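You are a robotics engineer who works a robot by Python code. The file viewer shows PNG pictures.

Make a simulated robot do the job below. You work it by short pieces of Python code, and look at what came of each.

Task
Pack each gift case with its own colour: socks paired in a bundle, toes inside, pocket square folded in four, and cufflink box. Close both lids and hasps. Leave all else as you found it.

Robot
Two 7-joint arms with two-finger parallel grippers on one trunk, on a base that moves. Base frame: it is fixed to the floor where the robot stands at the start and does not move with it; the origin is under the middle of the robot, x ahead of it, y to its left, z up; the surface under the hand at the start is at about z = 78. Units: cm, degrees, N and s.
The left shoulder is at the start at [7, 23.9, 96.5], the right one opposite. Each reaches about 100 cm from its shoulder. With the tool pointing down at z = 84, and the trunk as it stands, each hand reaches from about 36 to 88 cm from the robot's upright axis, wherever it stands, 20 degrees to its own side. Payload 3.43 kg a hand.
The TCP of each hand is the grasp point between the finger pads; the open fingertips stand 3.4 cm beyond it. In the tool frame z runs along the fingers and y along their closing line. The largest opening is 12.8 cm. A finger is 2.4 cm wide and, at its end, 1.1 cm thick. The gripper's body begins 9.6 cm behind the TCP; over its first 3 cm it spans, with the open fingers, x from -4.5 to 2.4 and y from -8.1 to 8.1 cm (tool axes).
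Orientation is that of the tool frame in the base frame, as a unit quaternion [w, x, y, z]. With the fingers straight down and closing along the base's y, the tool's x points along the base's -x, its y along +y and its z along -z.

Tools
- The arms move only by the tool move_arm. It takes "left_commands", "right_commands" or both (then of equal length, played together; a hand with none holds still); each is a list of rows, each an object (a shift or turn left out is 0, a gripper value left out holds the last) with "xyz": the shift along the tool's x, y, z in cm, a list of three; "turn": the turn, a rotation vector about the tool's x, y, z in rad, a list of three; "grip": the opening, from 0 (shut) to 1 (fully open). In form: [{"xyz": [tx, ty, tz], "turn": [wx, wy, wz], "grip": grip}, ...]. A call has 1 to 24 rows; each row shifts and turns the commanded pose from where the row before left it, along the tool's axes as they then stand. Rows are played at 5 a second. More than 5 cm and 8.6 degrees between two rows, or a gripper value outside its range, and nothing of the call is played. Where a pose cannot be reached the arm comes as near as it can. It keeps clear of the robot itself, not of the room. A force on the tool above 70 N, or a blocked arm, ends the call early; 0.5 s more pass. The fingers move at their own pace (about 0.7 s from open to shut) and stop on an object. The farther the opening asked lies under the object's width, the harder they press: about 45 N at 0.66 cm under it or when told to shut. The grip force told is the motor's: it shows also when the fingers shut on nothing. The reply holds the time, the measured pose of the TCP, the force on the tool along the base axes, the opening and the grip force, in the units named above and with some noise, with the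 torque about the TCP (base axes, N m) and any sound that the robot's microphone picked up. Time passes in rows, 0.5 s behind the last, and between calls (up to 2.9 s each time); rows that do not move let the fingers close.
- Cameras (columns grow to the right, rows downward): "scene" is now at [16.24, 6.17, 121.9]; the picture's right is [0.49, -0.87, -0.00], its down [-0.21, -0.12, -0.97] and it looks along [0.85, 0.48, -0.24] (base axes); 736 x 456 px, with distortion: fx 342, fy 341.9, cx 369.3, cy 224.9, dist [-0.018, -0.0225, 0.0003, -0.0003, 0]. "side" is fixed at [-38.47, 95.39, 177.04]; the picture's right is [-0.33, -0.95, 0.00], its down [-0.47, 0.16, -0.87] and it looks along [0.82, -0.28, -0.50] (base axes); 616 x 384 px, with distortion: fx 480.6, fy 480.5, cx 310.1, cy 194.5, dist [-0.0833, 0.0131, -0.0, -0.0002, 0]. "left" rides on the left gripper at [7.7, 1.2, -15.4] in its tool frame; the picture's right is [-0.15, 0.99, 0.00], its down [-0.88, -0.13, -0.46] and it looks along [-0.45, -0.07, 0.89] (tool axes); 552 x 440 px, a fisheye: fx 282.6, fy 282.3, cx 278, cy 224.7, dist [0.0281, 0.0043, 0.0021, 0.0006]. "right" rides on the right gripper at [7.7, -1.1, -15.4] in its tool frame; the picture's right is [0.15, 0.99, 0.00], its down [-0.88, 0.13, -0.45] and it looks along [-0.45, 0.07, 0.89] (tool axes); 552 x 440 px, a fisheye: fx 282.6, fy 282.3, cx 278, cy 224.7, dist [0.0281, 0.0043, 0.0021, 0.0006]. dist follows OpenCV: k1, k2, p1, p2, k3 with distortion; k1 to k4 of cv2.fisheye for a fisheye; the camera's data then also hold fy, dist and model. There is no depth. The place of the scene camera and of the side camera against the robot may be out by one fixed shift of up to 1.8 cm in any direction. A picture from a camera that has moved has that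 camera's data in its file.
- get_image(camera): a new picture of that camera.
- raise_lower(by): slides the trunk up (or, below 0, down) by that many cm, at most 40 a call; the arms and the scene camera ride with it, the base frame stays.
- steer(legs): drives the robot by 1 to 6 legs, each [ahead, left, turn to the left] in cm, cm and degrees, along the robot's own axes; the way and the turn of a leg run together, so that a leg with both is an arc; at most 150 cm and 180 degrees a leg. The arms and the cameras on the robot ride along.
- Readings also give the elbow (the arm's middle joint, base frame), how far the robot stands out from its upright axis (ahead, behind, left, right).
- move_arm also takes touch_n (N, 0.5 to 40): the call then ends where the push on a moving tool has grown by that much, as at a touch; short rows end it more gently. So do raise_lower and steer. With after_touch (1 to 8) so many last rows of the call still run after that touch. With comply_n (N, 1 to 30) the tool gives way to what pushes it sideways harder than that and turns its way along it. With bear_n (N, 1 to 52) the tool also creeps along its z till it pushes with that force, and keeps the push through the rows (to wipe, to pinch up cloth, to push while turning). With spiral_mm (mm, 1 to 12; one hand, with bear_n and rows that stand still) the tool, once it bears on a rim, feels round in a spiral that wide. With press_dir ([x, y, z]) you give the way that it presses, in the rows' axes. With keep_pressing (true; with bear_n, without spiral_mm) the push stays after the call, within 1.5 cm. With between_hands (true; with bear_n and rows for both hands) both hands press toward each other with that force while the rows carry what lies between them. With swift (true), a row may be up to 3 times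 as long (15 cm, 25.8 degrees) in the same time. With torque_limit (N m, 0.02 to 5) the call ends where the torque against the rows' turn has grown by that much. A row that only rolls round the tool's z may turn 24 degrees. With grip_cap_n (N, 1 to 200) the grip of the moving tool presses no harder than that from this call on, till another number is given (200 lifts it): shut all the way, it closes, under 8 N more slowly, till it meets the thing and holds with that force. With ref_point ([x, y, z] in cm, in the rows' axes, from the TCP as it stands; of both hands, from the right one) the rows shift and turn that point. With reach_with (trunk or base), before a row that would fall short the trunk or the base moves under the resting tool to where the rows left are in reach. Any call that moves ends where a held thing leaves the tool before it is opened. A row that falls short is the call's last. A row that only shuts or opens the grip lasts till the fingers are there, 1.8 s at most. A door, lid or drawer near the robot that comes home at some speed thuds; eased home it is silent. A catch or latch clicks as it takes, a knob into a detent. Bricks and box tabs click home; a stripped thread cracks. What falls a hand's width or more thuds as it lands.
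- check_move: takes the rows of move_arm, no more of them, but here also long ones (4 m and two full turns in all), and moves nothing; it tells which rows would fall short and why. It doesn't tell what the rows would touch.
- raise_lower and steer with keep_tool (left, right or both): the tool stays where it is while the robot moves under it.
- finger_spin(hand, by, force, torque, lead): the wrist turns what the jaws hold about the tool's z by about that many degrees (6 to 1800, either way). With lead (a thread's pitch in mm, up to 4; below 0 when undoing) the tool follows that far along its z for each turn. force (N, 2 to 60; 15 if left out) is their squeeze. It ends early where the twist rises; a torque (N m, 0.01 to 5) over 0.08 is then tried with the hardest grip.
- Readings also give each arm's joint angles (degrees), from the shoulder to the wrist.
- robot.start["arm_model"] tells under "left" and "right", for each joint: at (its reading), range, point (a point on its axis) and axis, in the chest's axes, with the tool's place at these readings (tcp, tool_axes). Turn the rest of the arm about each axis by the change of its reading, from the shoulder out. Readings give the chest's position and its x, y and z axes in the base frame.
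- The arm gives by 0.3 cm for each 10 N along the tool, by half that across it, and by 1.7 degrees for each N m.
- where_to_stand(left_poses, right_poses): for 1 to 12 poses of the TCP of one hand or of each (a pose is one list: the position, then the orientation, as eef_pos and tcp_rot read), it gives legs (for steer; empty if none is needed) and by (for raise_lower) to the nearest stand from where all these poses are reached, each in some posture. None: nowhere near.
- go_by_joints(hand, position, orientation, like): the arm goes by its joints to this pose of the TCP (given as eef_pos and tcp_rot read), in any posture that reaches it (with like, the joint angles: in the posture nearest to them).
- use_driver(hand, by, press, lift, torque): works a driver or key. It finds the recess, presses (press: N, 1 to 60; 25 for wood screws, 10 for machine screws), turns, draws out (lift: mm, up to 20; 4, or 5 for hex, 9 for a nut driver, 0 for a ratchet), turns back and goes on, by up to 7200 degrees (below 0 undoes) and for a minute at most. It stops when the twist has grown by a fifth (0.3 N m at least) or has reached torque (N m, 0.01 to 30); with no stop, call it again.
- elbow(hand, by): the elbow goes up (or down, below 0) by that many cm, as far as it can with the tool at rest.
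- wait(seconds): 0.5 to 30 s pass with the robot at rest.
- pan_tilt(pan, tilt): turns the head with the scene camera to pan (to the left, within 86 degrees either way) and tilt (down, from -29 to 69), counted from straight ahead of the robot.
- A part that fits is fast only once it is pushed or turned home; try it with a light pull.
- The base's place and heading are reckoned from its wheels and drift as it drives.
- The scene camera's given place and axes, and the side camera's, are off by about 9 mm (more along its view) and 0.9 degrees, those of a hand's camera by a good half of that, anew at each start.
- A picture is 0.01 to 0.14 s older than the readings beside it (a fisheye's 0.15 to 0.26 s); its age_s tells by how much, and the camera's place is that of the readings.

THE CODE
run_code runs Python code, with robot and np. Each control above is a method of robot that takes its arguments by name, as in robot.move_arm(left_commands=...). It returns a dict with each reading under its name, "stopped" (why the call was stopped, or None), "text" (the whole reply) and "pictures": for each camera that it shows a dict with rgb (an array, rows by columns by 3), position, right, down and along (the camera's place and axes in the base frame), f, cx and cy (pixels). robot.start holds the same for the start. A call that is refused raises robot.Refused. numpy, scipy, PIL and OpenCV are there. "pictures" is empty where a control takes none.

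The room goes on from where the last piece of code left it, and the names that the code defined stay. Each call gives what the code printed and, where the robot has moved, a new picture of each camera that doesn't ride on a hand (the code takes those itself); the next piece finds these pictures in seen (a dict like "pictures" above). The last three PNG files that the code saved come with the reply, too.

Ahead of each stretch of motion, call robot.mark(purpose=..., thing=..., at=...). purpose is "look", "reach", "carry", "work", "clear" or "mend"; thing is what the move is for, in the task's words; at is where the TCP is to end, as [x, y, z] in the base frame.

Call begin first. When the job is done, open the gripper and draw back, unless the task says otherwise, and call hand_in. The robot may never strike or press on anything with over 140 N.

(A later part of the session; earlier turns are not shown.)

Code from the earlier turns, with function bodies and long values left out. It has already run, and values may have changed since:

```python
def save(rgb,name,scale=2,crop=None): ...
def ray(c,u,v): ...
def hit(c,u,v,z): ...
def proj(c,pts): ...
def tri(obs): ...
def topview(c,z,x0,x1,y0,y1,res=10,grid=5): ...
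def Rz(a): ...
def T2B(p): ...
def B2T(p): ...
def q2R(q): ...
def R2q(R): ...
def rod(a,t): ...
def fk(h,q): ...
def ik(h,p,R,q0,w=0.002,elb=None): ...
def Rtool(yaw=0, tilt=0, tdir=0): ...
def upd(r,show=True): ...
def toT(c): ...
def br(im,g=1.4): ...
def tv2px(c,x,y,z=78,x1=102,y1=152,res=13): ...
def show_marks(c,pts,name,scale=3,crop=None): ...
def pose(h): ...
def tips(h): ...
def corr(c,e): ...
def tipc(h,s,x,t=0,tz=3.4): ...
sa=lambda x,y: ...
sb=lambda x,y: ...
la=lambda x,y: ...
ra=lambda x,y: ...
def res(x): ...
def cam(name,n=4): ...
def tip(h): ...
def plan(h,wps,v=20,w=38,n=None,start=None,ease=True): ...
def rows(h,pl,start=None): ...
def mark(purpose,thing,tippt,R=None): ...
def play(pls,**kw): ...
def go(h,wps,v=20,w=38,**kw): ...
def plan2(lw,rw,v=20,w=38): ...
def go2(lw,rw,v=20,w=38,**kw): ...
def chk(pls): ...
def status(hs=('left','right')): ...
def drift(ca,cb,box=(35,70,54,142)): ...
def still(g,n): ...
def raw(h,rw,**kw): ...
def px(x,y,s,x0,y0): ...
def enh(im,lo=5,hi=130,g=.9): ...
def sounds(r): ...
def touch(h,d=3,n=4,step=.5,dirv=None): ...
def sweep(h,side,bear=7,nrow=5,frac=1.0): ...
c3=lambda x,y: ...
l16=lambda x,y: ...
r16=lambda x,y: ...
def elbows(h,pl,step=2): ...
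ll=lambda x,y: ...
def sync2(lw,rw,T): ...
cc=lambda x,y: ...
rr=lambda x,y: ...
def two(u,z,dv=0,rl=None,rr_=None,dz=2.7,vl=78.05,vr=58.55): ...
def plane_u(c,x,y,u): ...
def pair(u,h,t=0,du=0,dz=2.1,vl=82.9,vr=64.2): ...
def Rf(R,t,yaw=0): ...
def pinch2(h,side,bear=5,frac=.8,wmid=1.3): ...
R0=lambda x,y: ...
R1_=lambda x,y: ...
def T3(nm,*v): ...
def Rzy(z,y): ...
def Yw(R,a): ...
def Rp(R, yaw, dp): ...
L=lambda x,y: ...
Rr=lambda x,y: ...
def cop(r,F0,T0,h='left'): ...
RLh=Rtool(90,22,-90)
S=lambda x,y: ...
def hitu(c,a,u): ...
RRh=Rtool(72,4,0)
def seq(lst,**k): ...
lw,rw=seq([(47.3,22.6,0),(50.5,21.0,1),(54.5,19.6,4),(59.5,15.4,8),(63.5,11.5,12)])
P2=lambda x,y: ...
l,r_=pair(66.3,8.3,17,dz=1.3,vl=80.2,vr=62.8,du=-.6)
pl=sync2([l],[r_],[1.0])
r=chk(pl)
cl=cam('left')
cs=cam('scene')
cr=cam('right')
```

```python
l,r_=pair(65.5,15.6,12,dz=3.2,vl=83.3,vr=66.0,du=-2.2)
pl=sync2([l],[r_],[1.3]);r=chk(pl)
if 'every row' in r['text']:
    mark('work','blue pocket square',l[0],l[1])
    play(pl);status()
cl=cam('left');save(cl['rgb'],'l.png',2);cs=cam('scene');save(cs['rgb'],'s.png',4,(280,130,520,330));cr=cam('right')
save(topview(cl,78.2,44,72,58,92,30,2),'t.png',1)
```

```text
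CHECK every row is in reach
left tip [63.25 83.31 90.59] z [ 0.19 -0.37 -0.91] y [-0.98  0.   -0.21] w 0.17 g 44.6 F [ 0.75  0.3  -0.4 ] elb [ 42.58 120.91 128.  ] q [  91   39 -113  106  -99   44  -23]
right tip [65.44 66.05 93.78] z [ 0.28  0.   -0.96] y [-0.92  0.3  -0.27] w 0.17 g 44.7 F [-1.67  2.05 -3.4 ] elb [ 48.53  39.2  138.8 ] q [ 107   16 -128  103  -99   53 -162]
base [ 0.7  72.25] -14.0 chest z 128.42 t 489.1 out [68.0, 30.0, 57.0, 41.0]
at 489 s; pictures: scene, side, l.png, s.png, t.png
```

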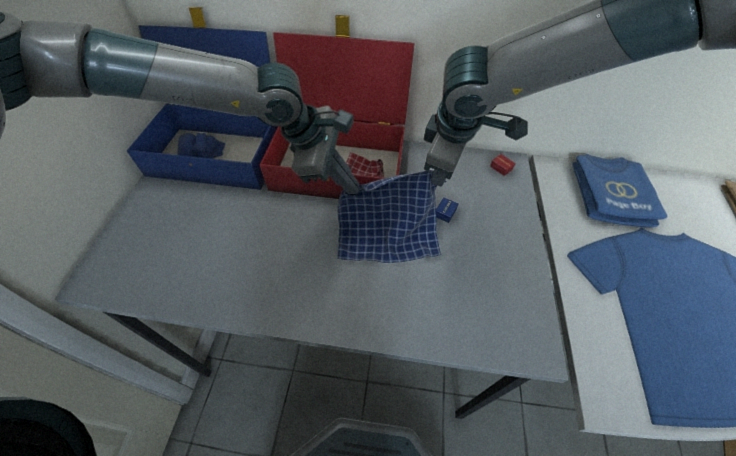

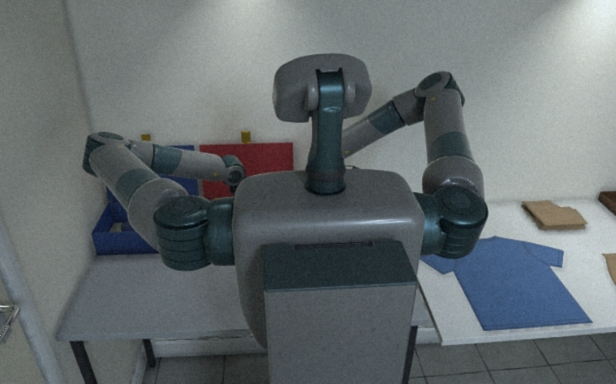

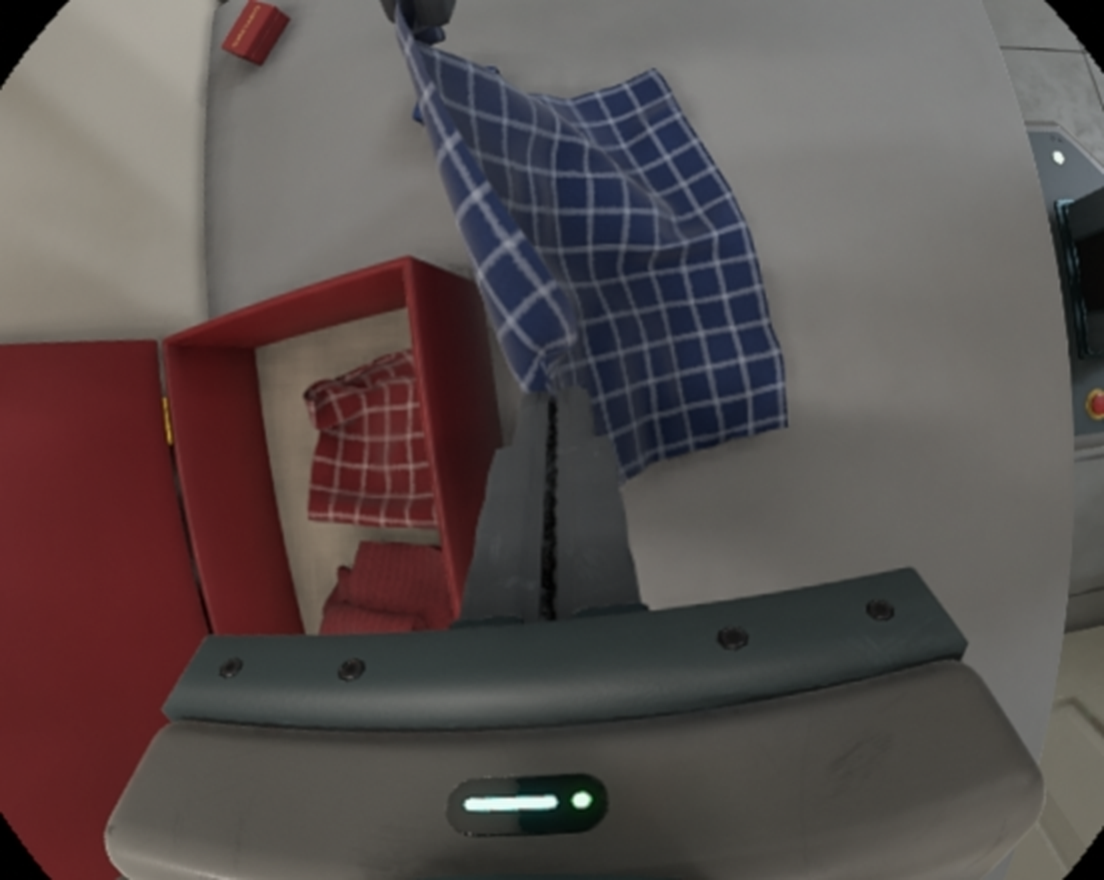

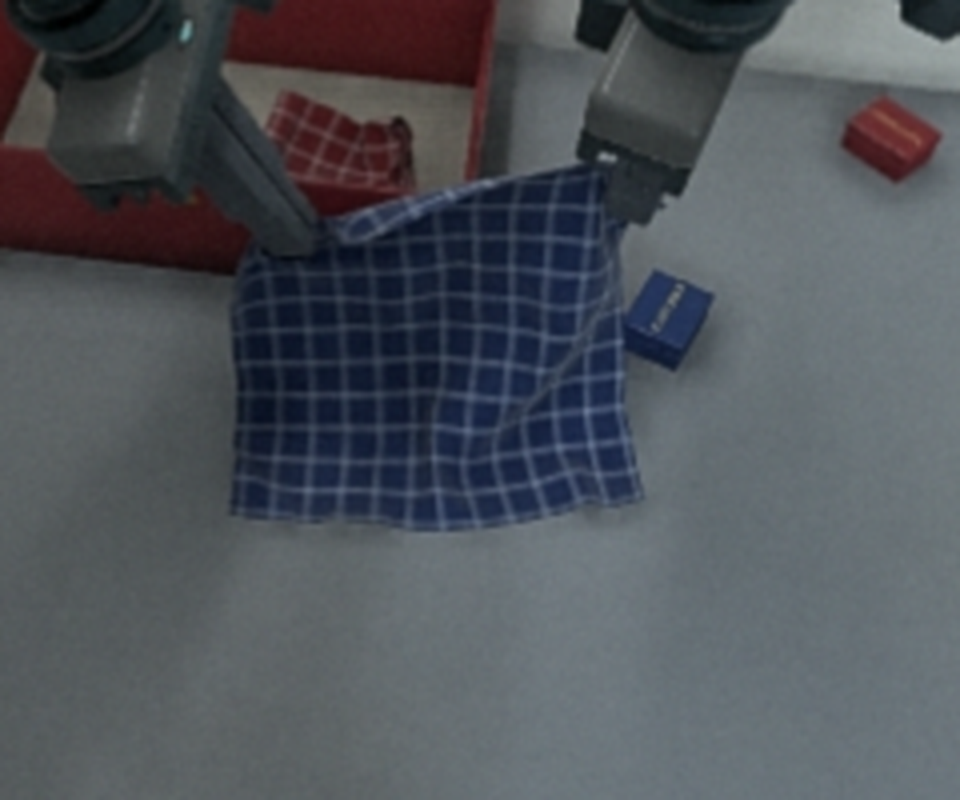

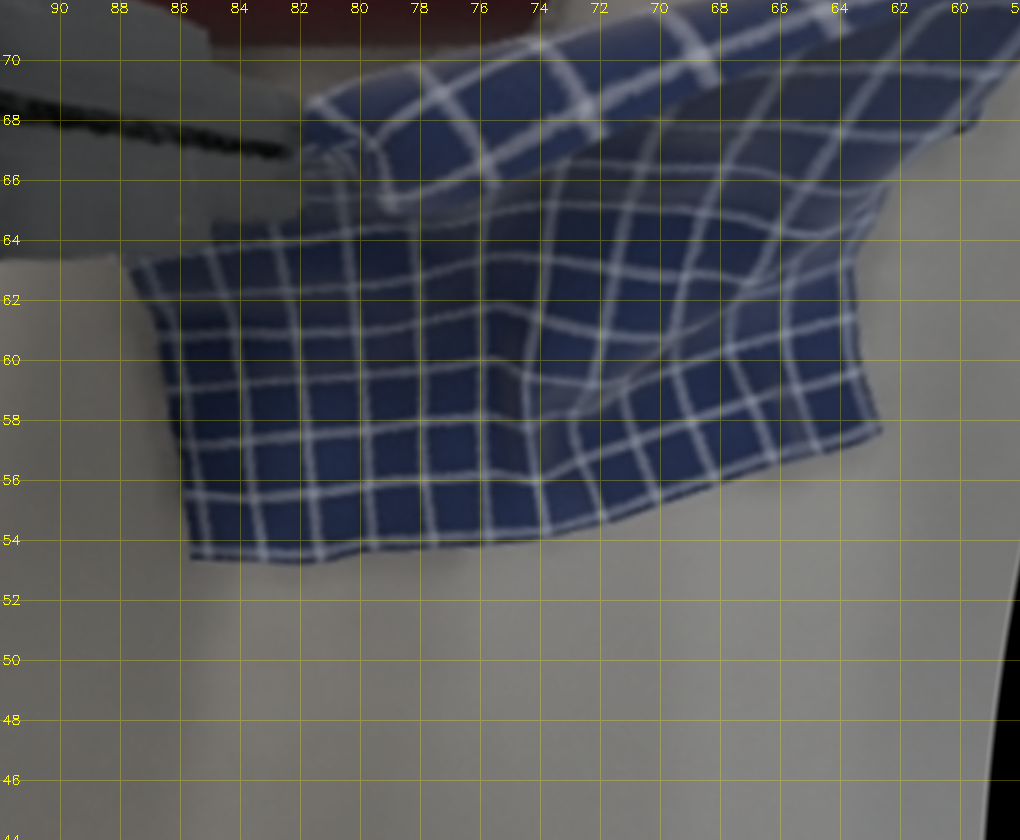

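```python
def Q(t,yaw=0): return Rz(np.radians(yaw))@rod(np.array([0,-1.,0]),np.radians(t))
lw=[((63.8,83.0,78.2+8.8),Q(16,2)@RLh),((61.5,82.6,78.2+6.3),Q(22,5)@RLh),((58.3,82.1,78.2+3.0),Q(28,8)@RLh),((57.2,81.9,78.2+1.7),Q(30,8)@RLh)]
rw=[((66.3,65.6,78.2+11.0),Q(17,2)@RRh),((64.2,65.1,78.2+7.8),Q(23,5)@RRh),((61.0,64.6,78.2+3.4),Q(30,8)@RRh),((59.9,64.4,78.2+1.7),Q(33,8)@RRh)]
pl=sync2(lw,rw,[.8,.7,.8,.5]);r=chk(pl)
print(elbows('right',pl['right'],3).round(0));print(elbows('left',pl['left'],3).round(0))
if 'every row' in r['text']:
    mark('work','blue pocket square',lw[-1][0],lw[-1][1])
    play(pl);status()
cl=cam('left');save(cl['rgb'],'l.png',2);cs=cam('scene');save(cs['rgb'],'s.png',4,(280,130,520,330));cr=cam('right');save(cr['rgb'],'r.png',2)
```

```text
CHECK every row is in reach
[[  49.   39.  138.    0.  106.   16. -129.  102. -100.   52. -162.]
 [  50.   39.  135.    0.  102.   16. -130.  103. -111.   51. -156.]
 [  50.   38.  132.    0.   98.   17. -131.  108. -126.   54. -147.]
 [  50.   37.  128.    0.   92.   19. -131.  113. -143.   59. -139.]
 [  49.   36.  124.    0.   86.   20. -132.  115. -155.   65. -133.]
 [  49.   36.  123.    0.   85.   20. -133.  116. -158.   67. -132.]]
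[[  43.  121.  127.    0.   90.   38. -113.  105. -100.   43.  -23.]
 [  43.  121.  125.    0.   86.   38. -113.  105. -110.   41.  -16.]
 [  42.  121.  121.    0.   80.   40. -110.  111. -128.   45.   -3.]
 [  40.  122.  117.    0.   72.   40. -107.  116. -145.   51.    8.]
 [  39.  122.  114.    0.   66.   40. -106.  119. -157.   55.   13.]
 [  39.  122.  113.    0.   65.   40. -106.  119. -160.   56.   14.]]
left tip [57.17 81.84 79.98] z [ 0.51 -0.31 -0.8 ] y [-0.86 -0.12 -0.5 ] w 0.17 g 44.9 F [1.62 0.93 0.  ] elb [ 39.16 121.37 114.1 ] q [  67   40 -109  120 -160   56   17]
right tip [59.83 64.37 79.93] z [ 0.6   0.09 -0.8 ] y [-0.79  0.21 -0.57] w 0.17 g 45.1 F [-1.82  3.04 -4.2 ] elb [ 48.01  34.83 121.2 ] q [  82   22 -129  116 -159   69 -135]
base [ 0.7  72.25] -14.0 chest z 128.51 t 492.7 out [60.0, 30.0, 57.0, 46.0]
at 493 s; pictures: scene, side, l.png, s.png, r.png
```

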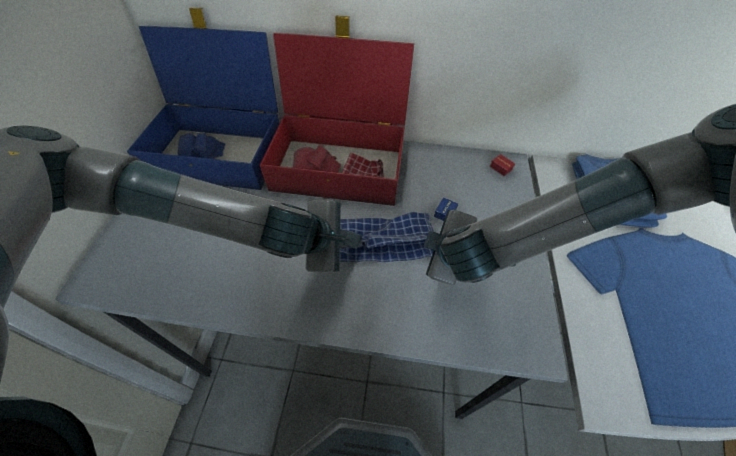

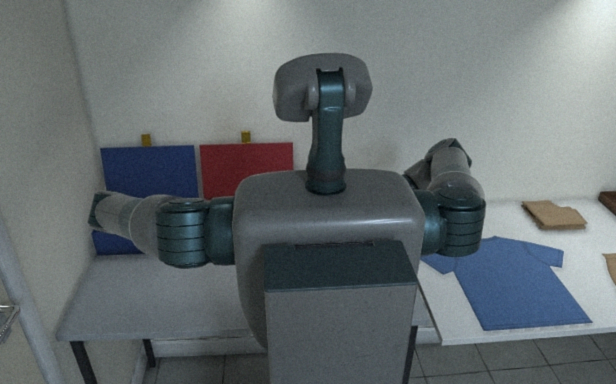

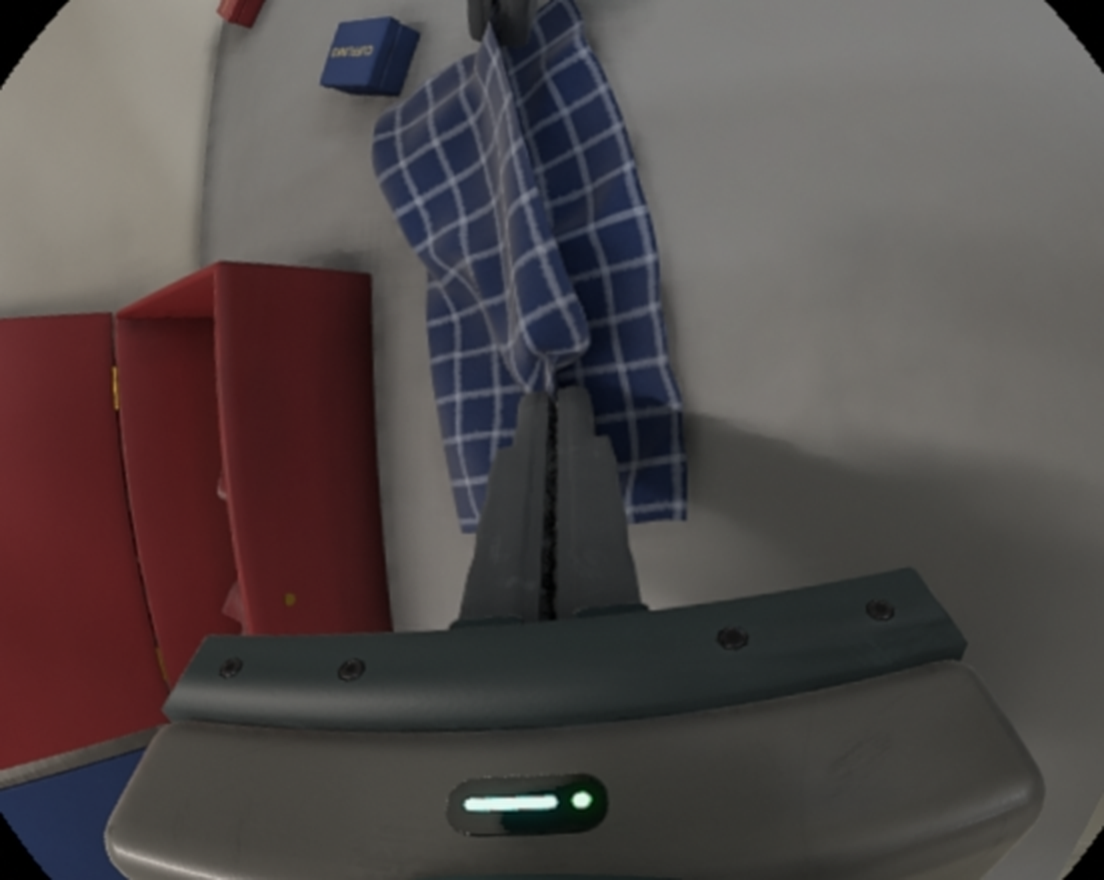

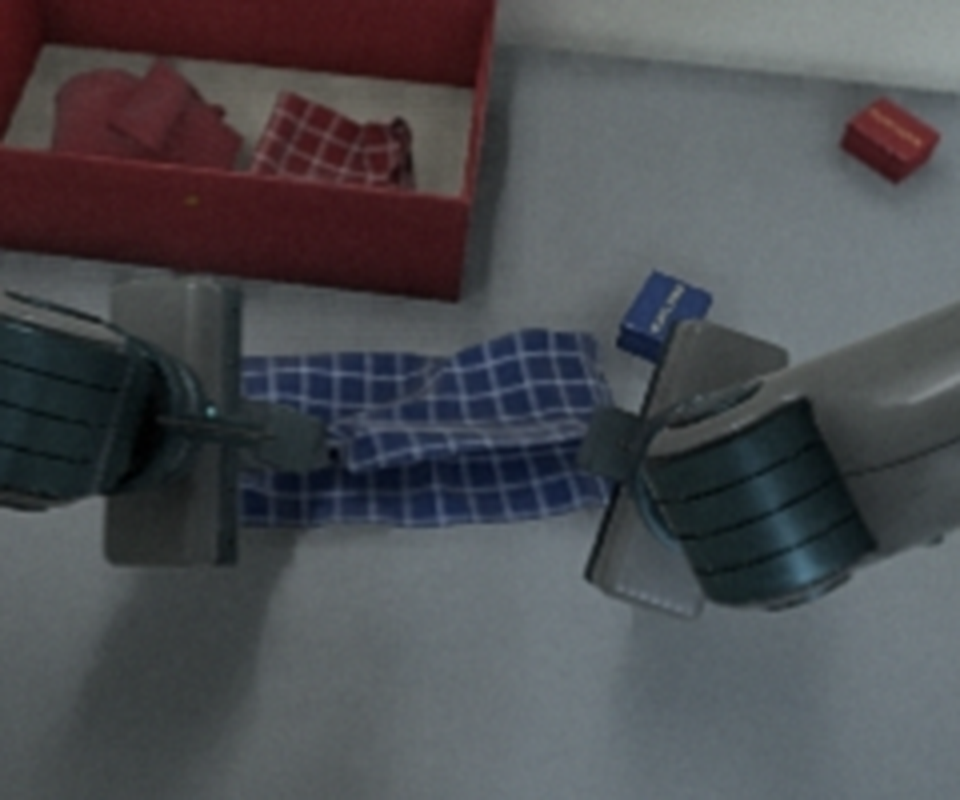

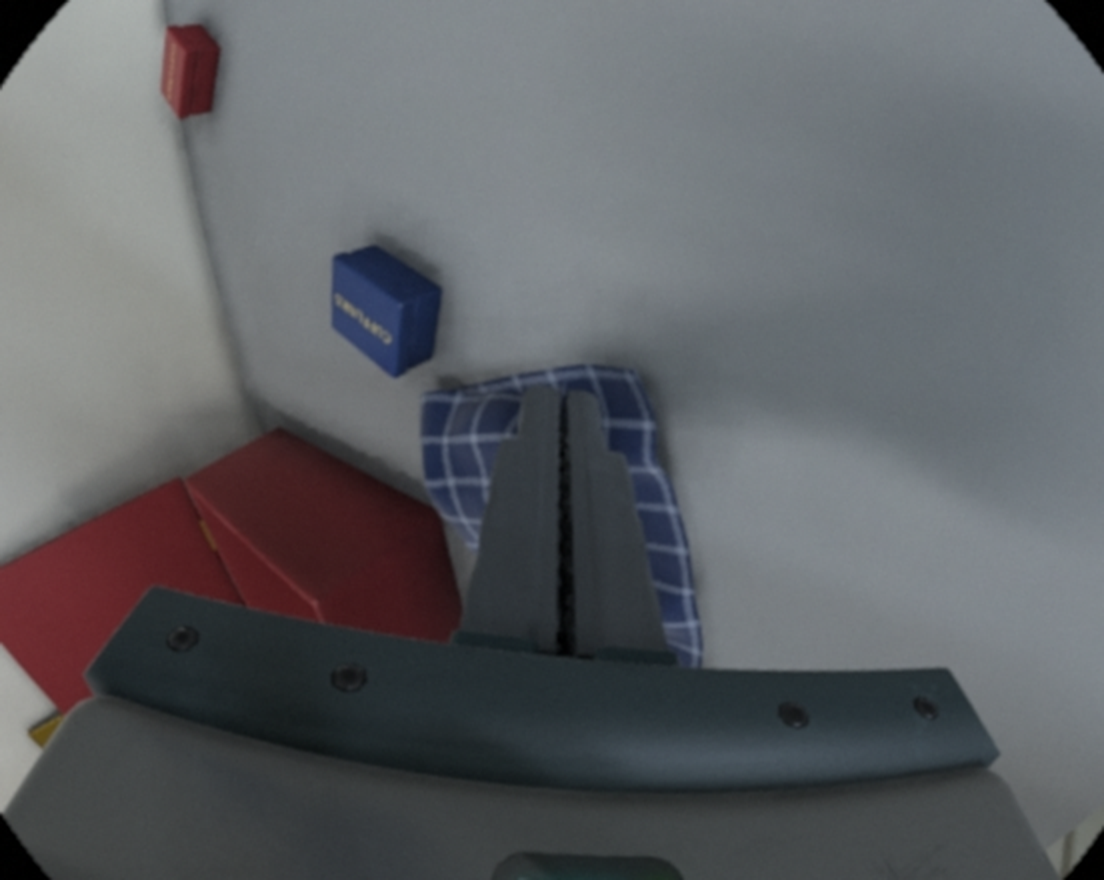

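```python
print('BL',hit(cl,*P2(687,519),78.2),'crease L',hit(cl,*P2(461,532),78.5),hit(cl,*P2(427,330),78.6),hit(cl,*P2(374,150),79),hit(cl,*P2(378,120),79))
print('BR',hit(cr,*P2(638,374),78.2),'crease R',hit(cr,*P2(424,396),79), tri([(cr,*P2(424,396)),(cs,*S(595,338)),(cl,*P2(378,120))]))
save(topview(cl,78.4,48,72,58,92,30,2),'t.png',1)
save(topview(cs,78.4,48,72,58,92,30,2),'t2.png',1)
```

```text
BL [52.61 85.52 78.2 ] crease L [63.75 87.73 78.5 ] [65.42 78.06 78.6 ] [69.13 68.08 79.  ] [68.91 66.38 79.  ]
BR [57.54 62.86 78.2 ] crease R [68.36 65.97 79.  ] (array([68.73, 66.09, 78.78]), [0.08064753305671232, 0.4024415379284355, 0.39273978965402445])
at 493 s; pictures: t.png, t2.png
```

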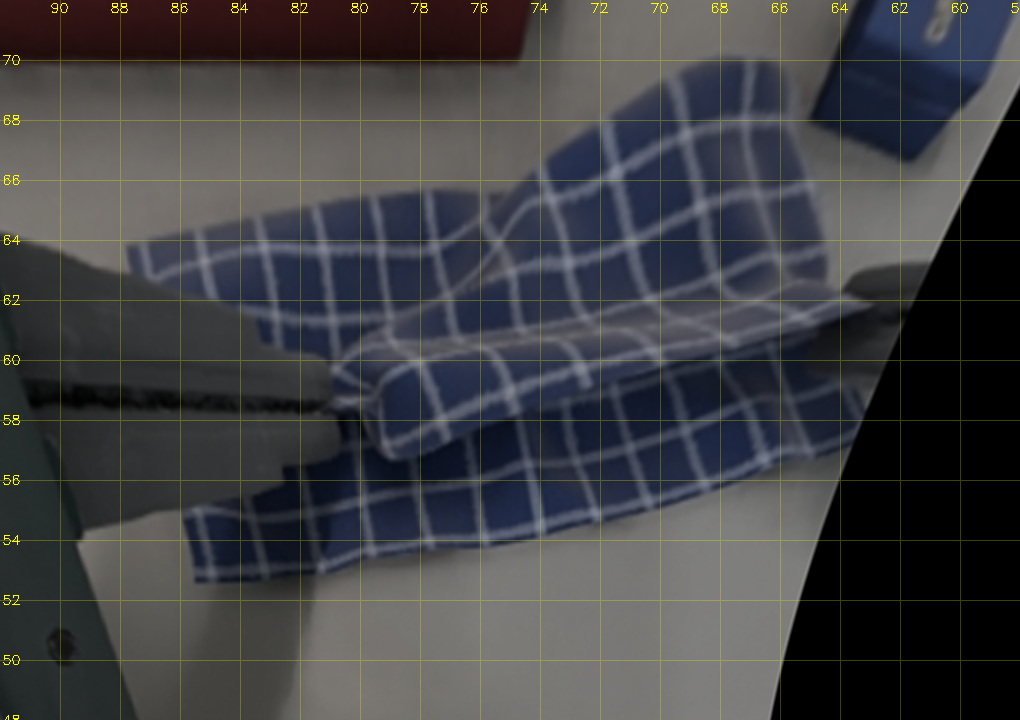

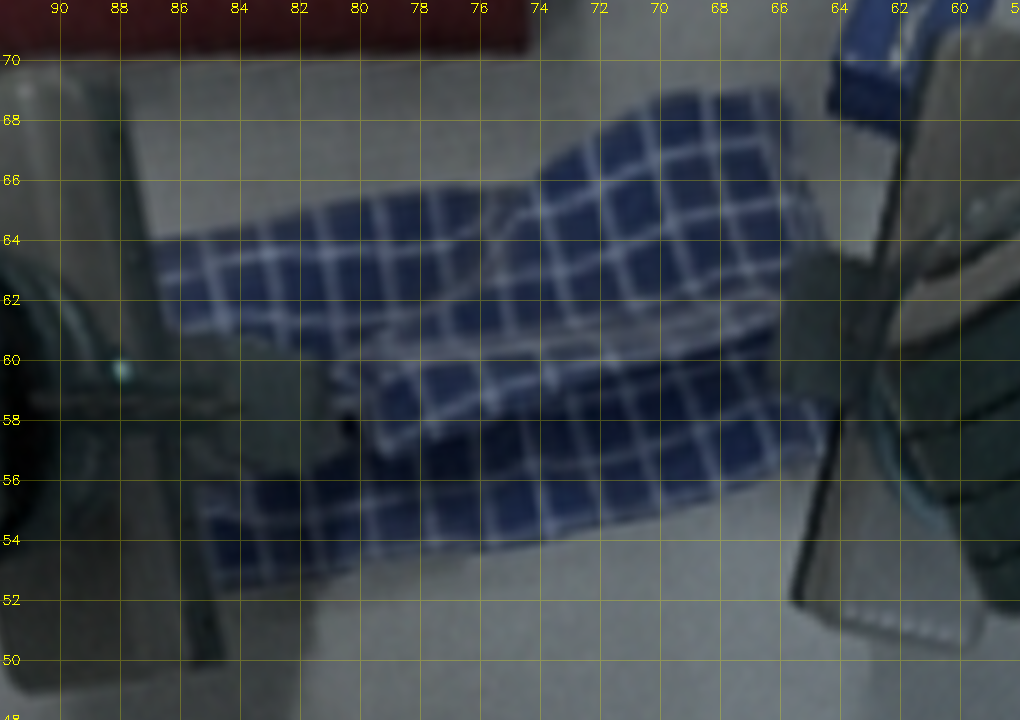

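```python
bk=-np.array([np.cos(np.radians(10)),np.sin(np.radians(10)),0]);up=np.array([0,0,1.])
W={}
for h,sv in(('left',1),('right',-1)):
    p,R=tip(h);p1=p-R[:,1]*0.7-up*0.35+bk*0.5
    R3=(Q(22,8)@RLh) if h=='left' else Q(24,0)@RRh
    W[h]=[(p1,R,1.6),(p1+bk*3.6+up*0.2,Q(26,8)@RLh if h=='left' else Q(29,8)@RRh,1.6),(p1+bk*5.0+up*6+np.array([0,sv*2.5,0]),R3,1.6)]
pl=sync2(W['left'],W['right'],[.6,.9,.7]);r=chk(pl)
print(elbows('right',pl['right'],3).round(0));print(elbows('left',pl['left'],3).round(0))
if 'every row' in r['text']:
    mark('clear','blue pocket square',W['left'][-1][0],W['left'][-1][1])
    play(pl);status()
cl=cam('left');save(cl['rgb'],'l.png',2);cs=cam('scene');save(cs['rgb'],'s.png',4,(280,130,520,330));cr=cam('right');save(cr['rgb'],'r.png',2)
```

```text
CHECK every row is in reach
[[  48.   35.  121.    0.   82.   22. -129.  116. -159.   68. -135.]
 [  48.   35.  121.    0.   83.   22. -130.  116. -158.   68. -135.]
 [  48.   34.  122.    0.   83.   23. -130.  120. -156.   69. -135.]
 [  48.   33.  125.    0.   87.   24. -128.  124. -147.   72. -134.]
 [  48.   32.  127.    0.   90.   26. -126.  127. -141.   72. -134.]]
[[  39.  121.  114.    0.   67.   40. -109.  119. -160.   55.   17.]
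 [  39.  121.  114.    0.   67.   40. -109.  119. -159.   55.   17.]
 [  39.  121.  114.    0.   67.   40. -109.  122. -158.   57.   18.]
 [  39.  123.  117.    0.   71.   42. -109.  127. -151.   58.   17.]
 [  39.  124.  119.    0.   75.   45. -109.  130. -145.   58.   15.]]
left tip [52.39 83.47 85.98] z [ 0.4  -0.32 -0.86] y [-0.92 -0.13 -0.38] w 1.67 g 0.1 F [ 1.21  0.52 -0.7 ] elb [ 38.63 124.23 119.5 ] q [  76   45 -109  130 -146   58   16]
right tip [55.06 60.81 85.94] z [ 0.46 -0.   -0.89] y [-0.84  0.31 -0.44] w 1.7 g 0.2 F [-1.64  1.95 -4.  ] elb [ 47.74  32.28 127.2 ] q [  91   26 -126  127 -141   73 -134]
base [ 0.7  72.25] -14.0 chest z 128.55 t 496.0 out [56.0, 30.0, 60.0, 48.0]
at 496 s; pictures: scene, side, l.png, s.png, r.png
```

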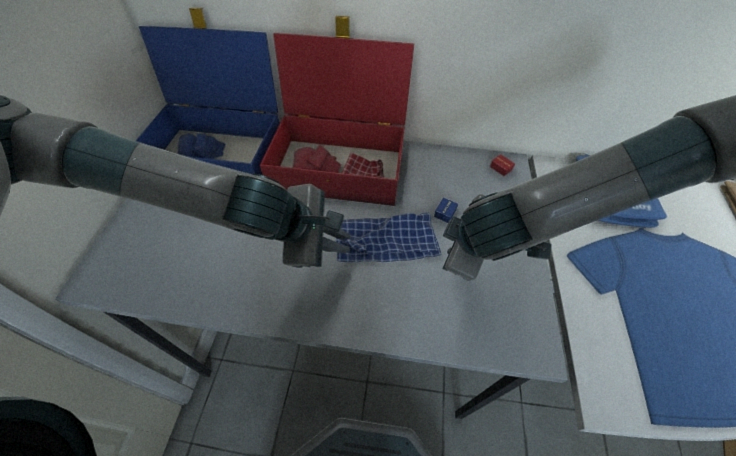

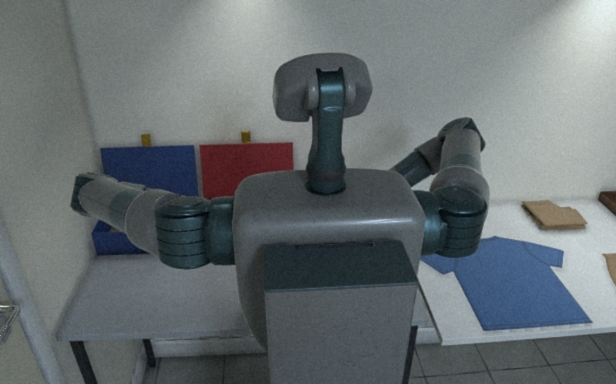

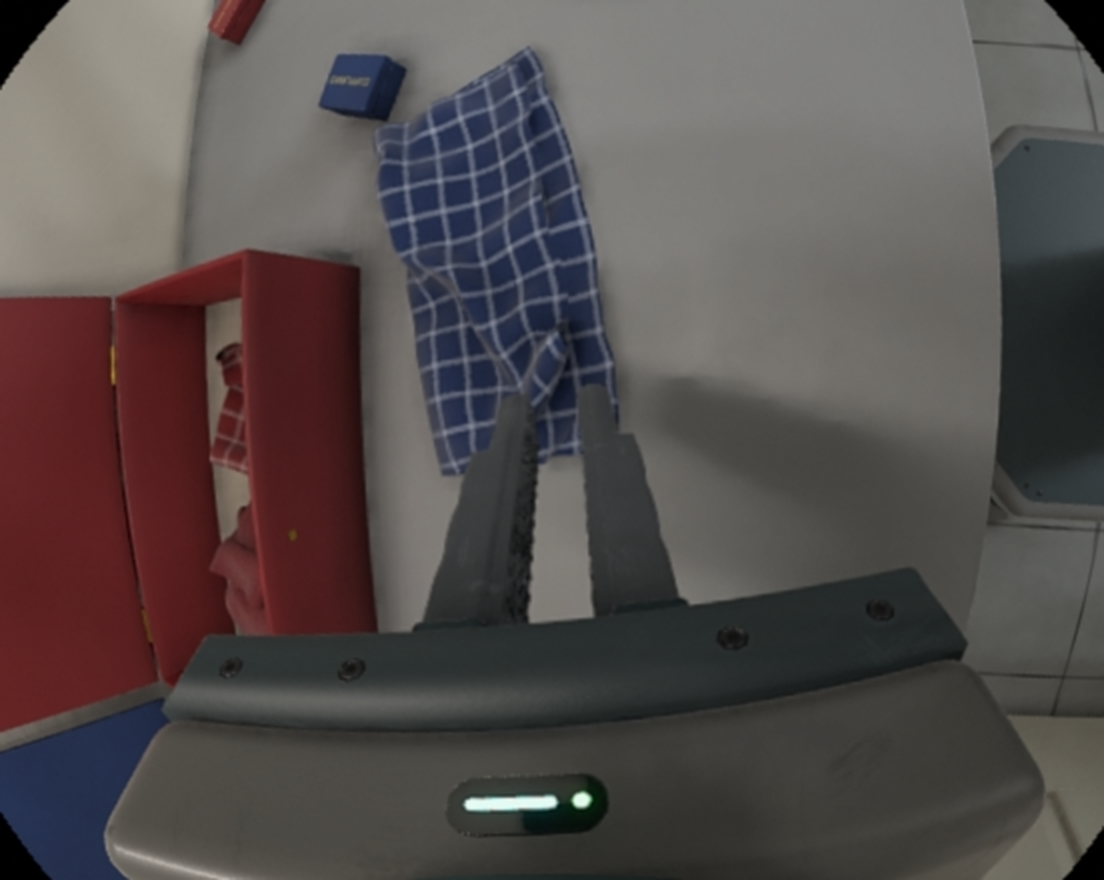

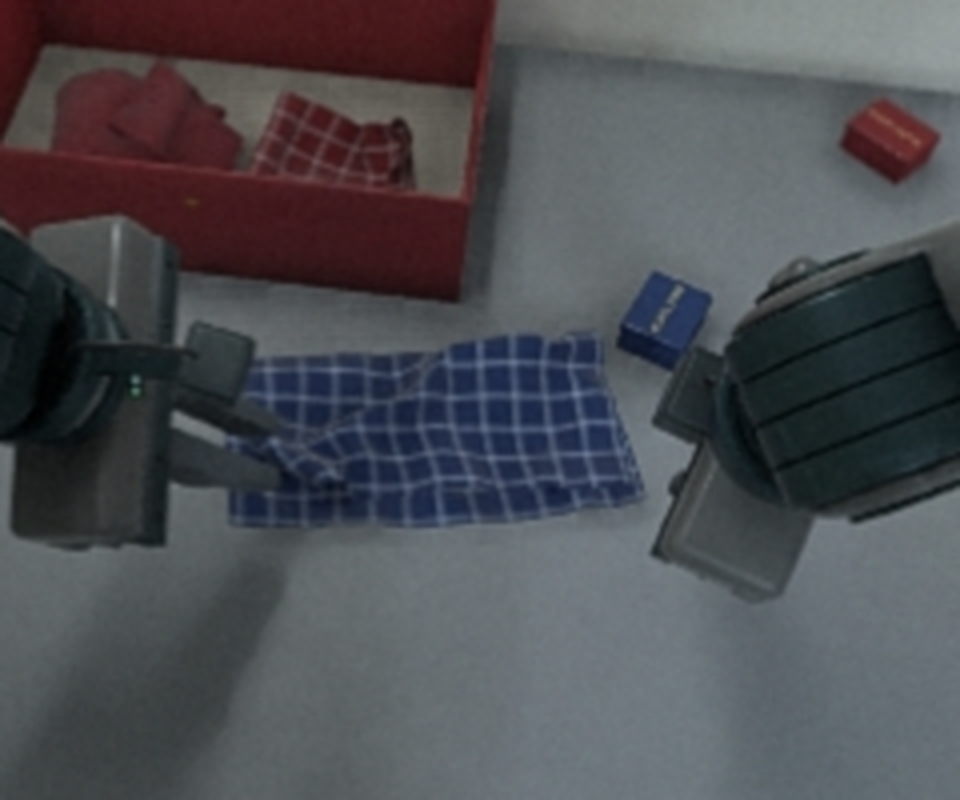

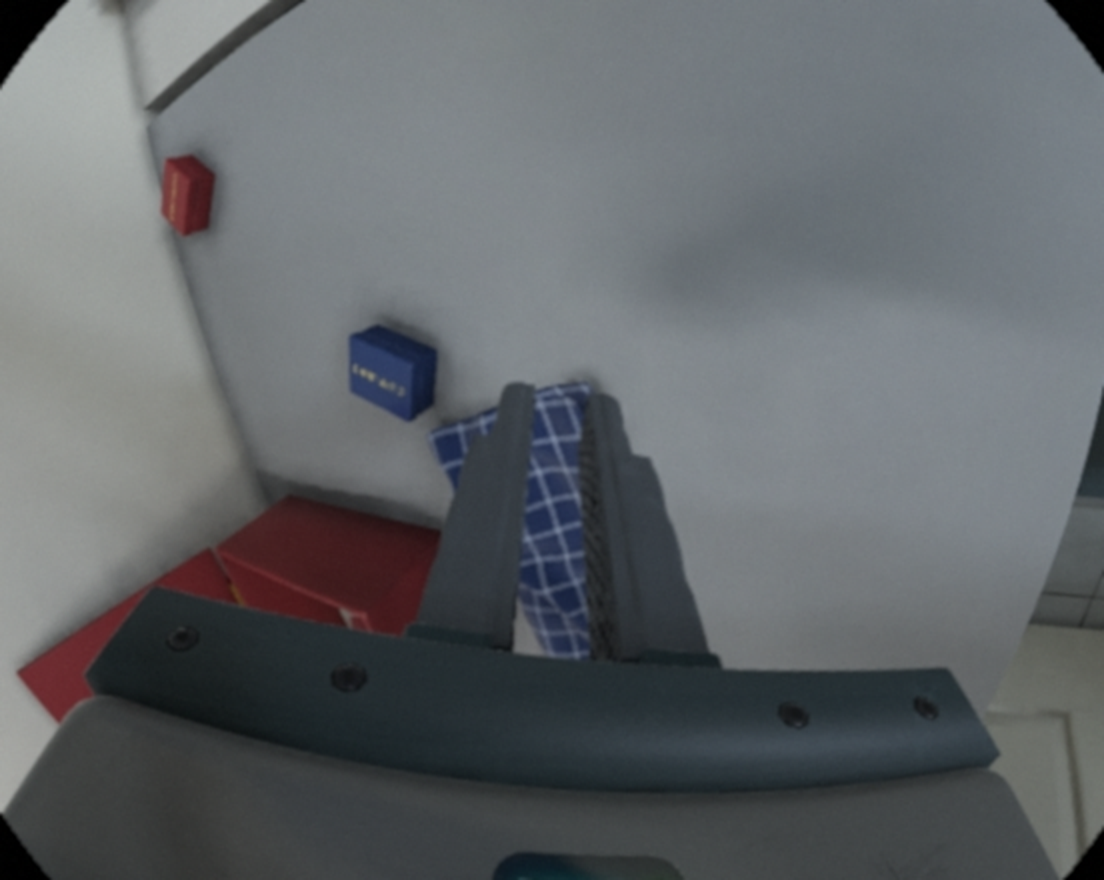

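```python
cl=cam('left',10);cs=cam('scene',10)
save(cl['rgb'],'l.png',7,(195,110,320,245));save(cs['rgb'],'s.png',8,(325,200,450,275))
save(topview(cl,78.4,48,72,58,92,30,2),'t.png',1)
```

```text
at 496 s; pictures: l.png, s.png, t.png
```

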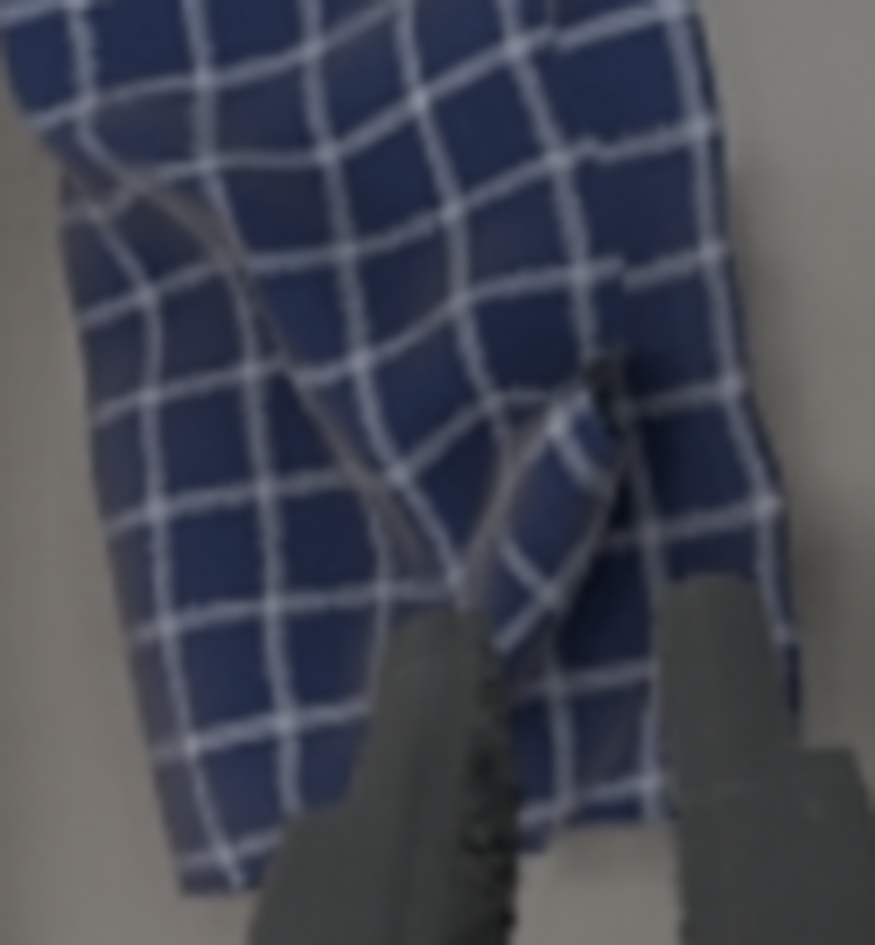

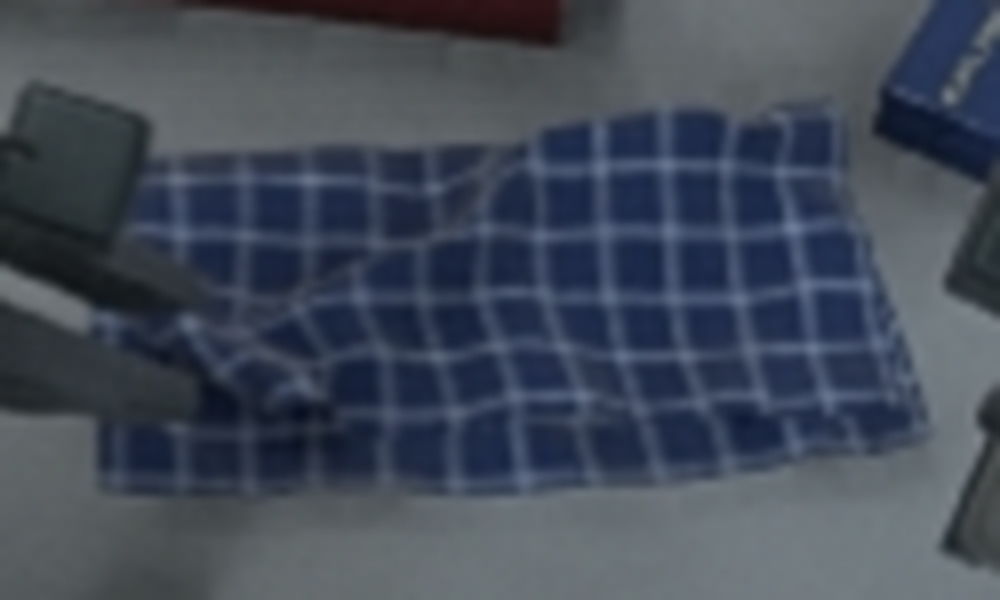

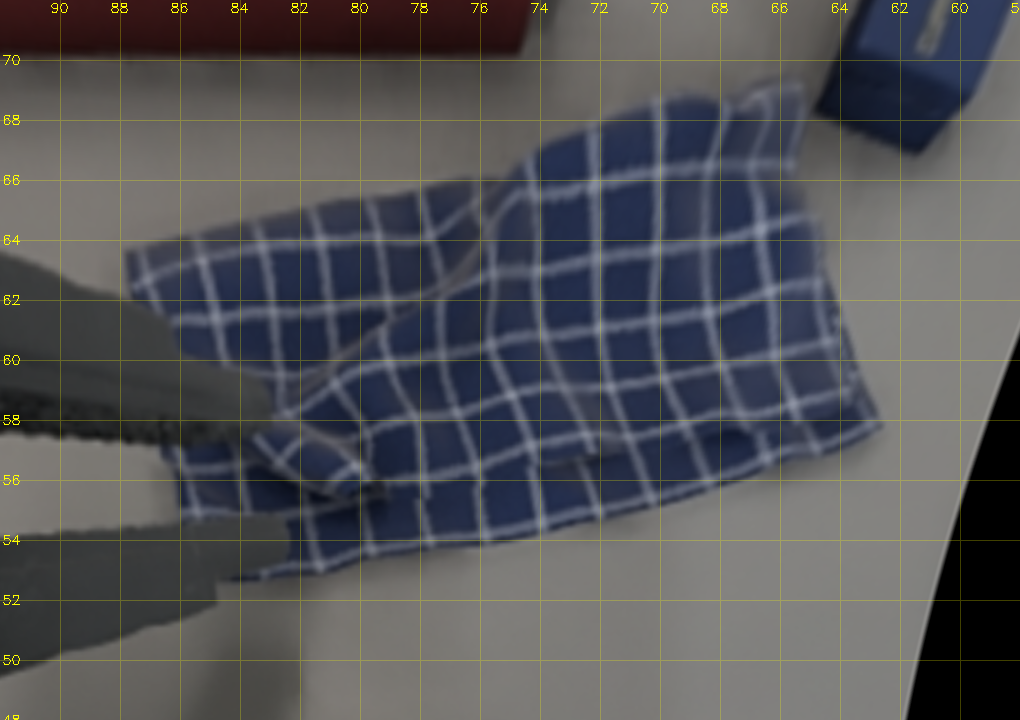

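```python
Rl=Rtool(55,30,-45)
pl={'left':plan('left',[((49.5,88.0,83.0),Rl,1.0)],v=12)};r=chk(pl);print(elbows('left',pl['left'],3).round(0))
if 'every row' in r['text']:
    mark('mend','blue pocket square',(49.5,88,83),Rl);play(pl);status(['left'])
cl=cam('left',10);cs=cam('scene',10)
save(cl['rgb'],'l.png',2);save(cs['rgb'],'s.png',8,(325,200,450,275))
```

```text
CHECK every row is in reach
[[  39.  125.  120.    0.   76.   45. -111.  130. -146.   56.   12.]
 [  38.  126.  122.    0.   80.   48. -119.  130. -150.   50.   -5.]
 [  37.  127.  123.    0.   83.   49. -126.  130. -152.   45.  -17.]
 [  37.  127.  123.    0.   83.   49. -126.  130. -152.   45.  -17.]]
left tip [49.53 88.01 82.96] z [ 0.35 -0.35 -0.87] y [-0.73  0.48 -0.49] w 1.05 g 0.0 F [ 0.92 -0.38  0.9 ] elb [ 35.27 128.01 120.5 ] q [  77   51 -117  130 -149   48  -24]
base [ 0.7  72.25] -14.0 chest z 128.49 t 497.9 out [56.0, 30.0, 64.0, 48.0]
at 498 s; pictures: scene, side, l.png, s.png
```

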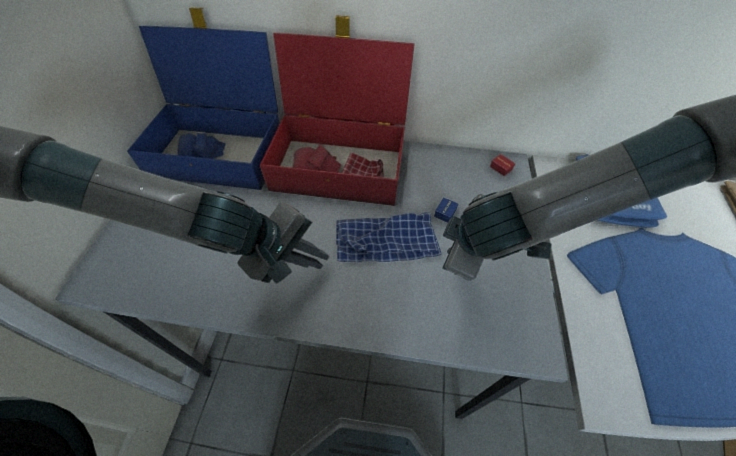

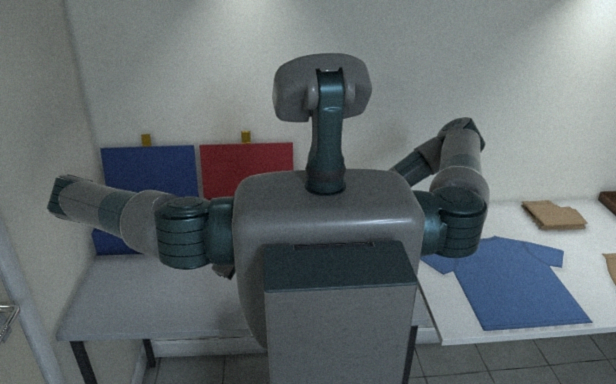

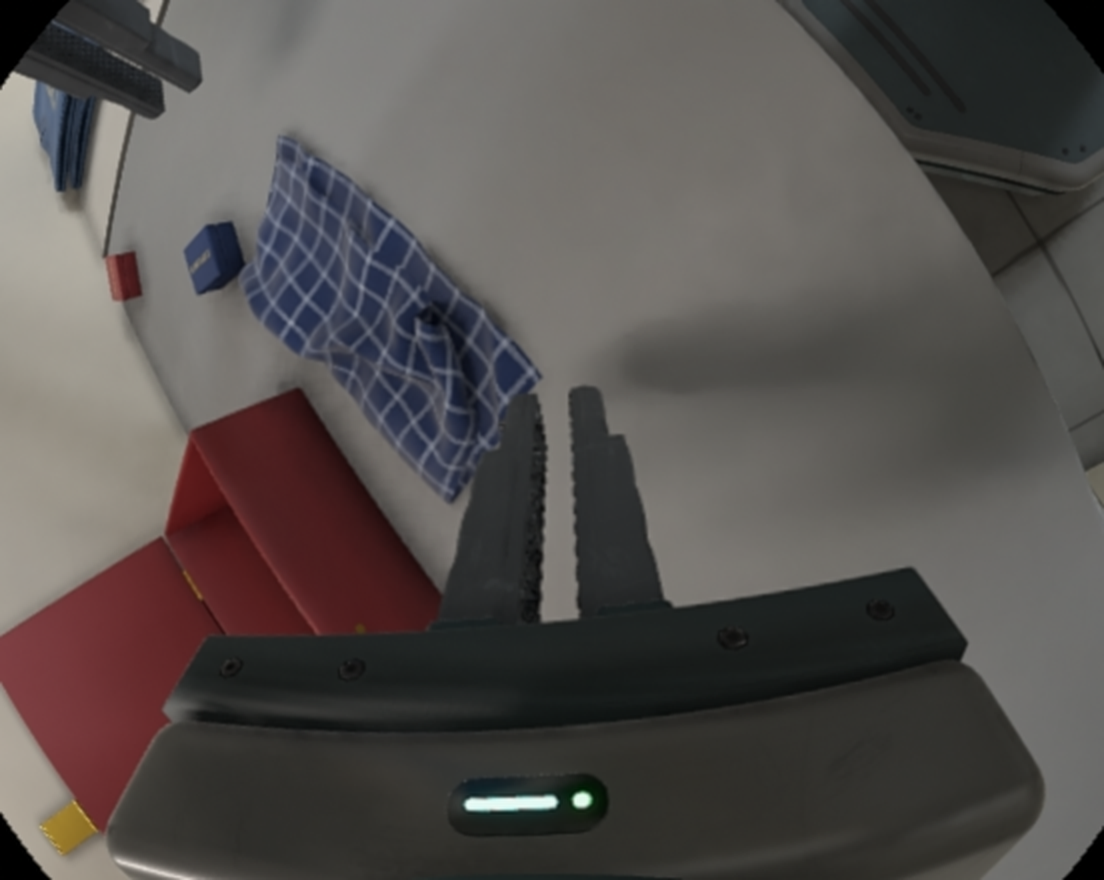

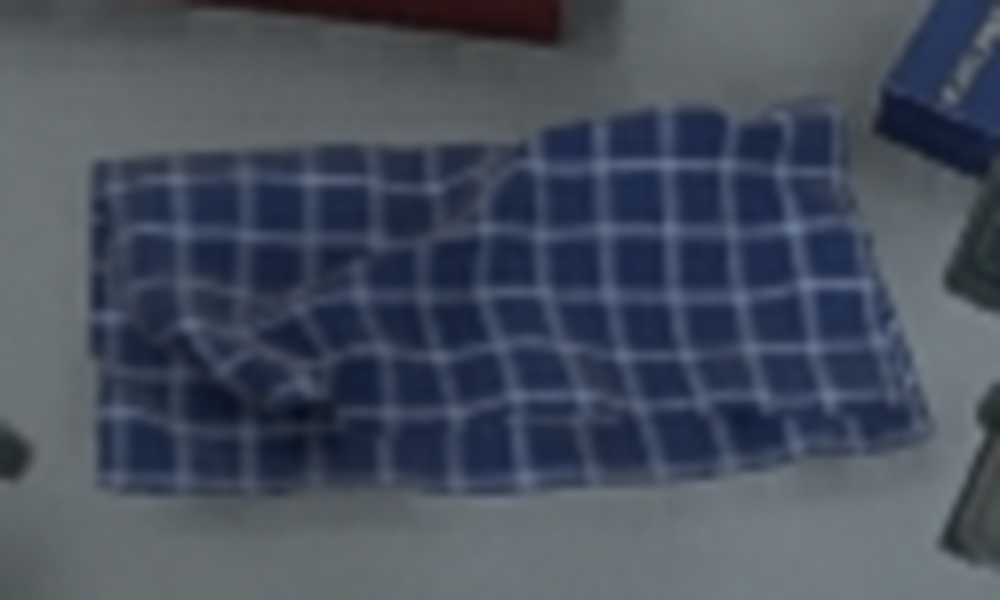

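```python
cl=cam('left',14)
im=cl['rgb'].astype(float);im=np.clip((im/110)**0.8*255,0,255)
save(im,'l.png',9,(175,130,280,255))
cs=cam('scene',14);im=cs['rgb'].astype(float);im=np.clip((im/130)**0.8*255,0,255);save(im,'s.png',16,(330,212,385,268))
```

```text
at 498 s; pictures: l.png, s.png
```

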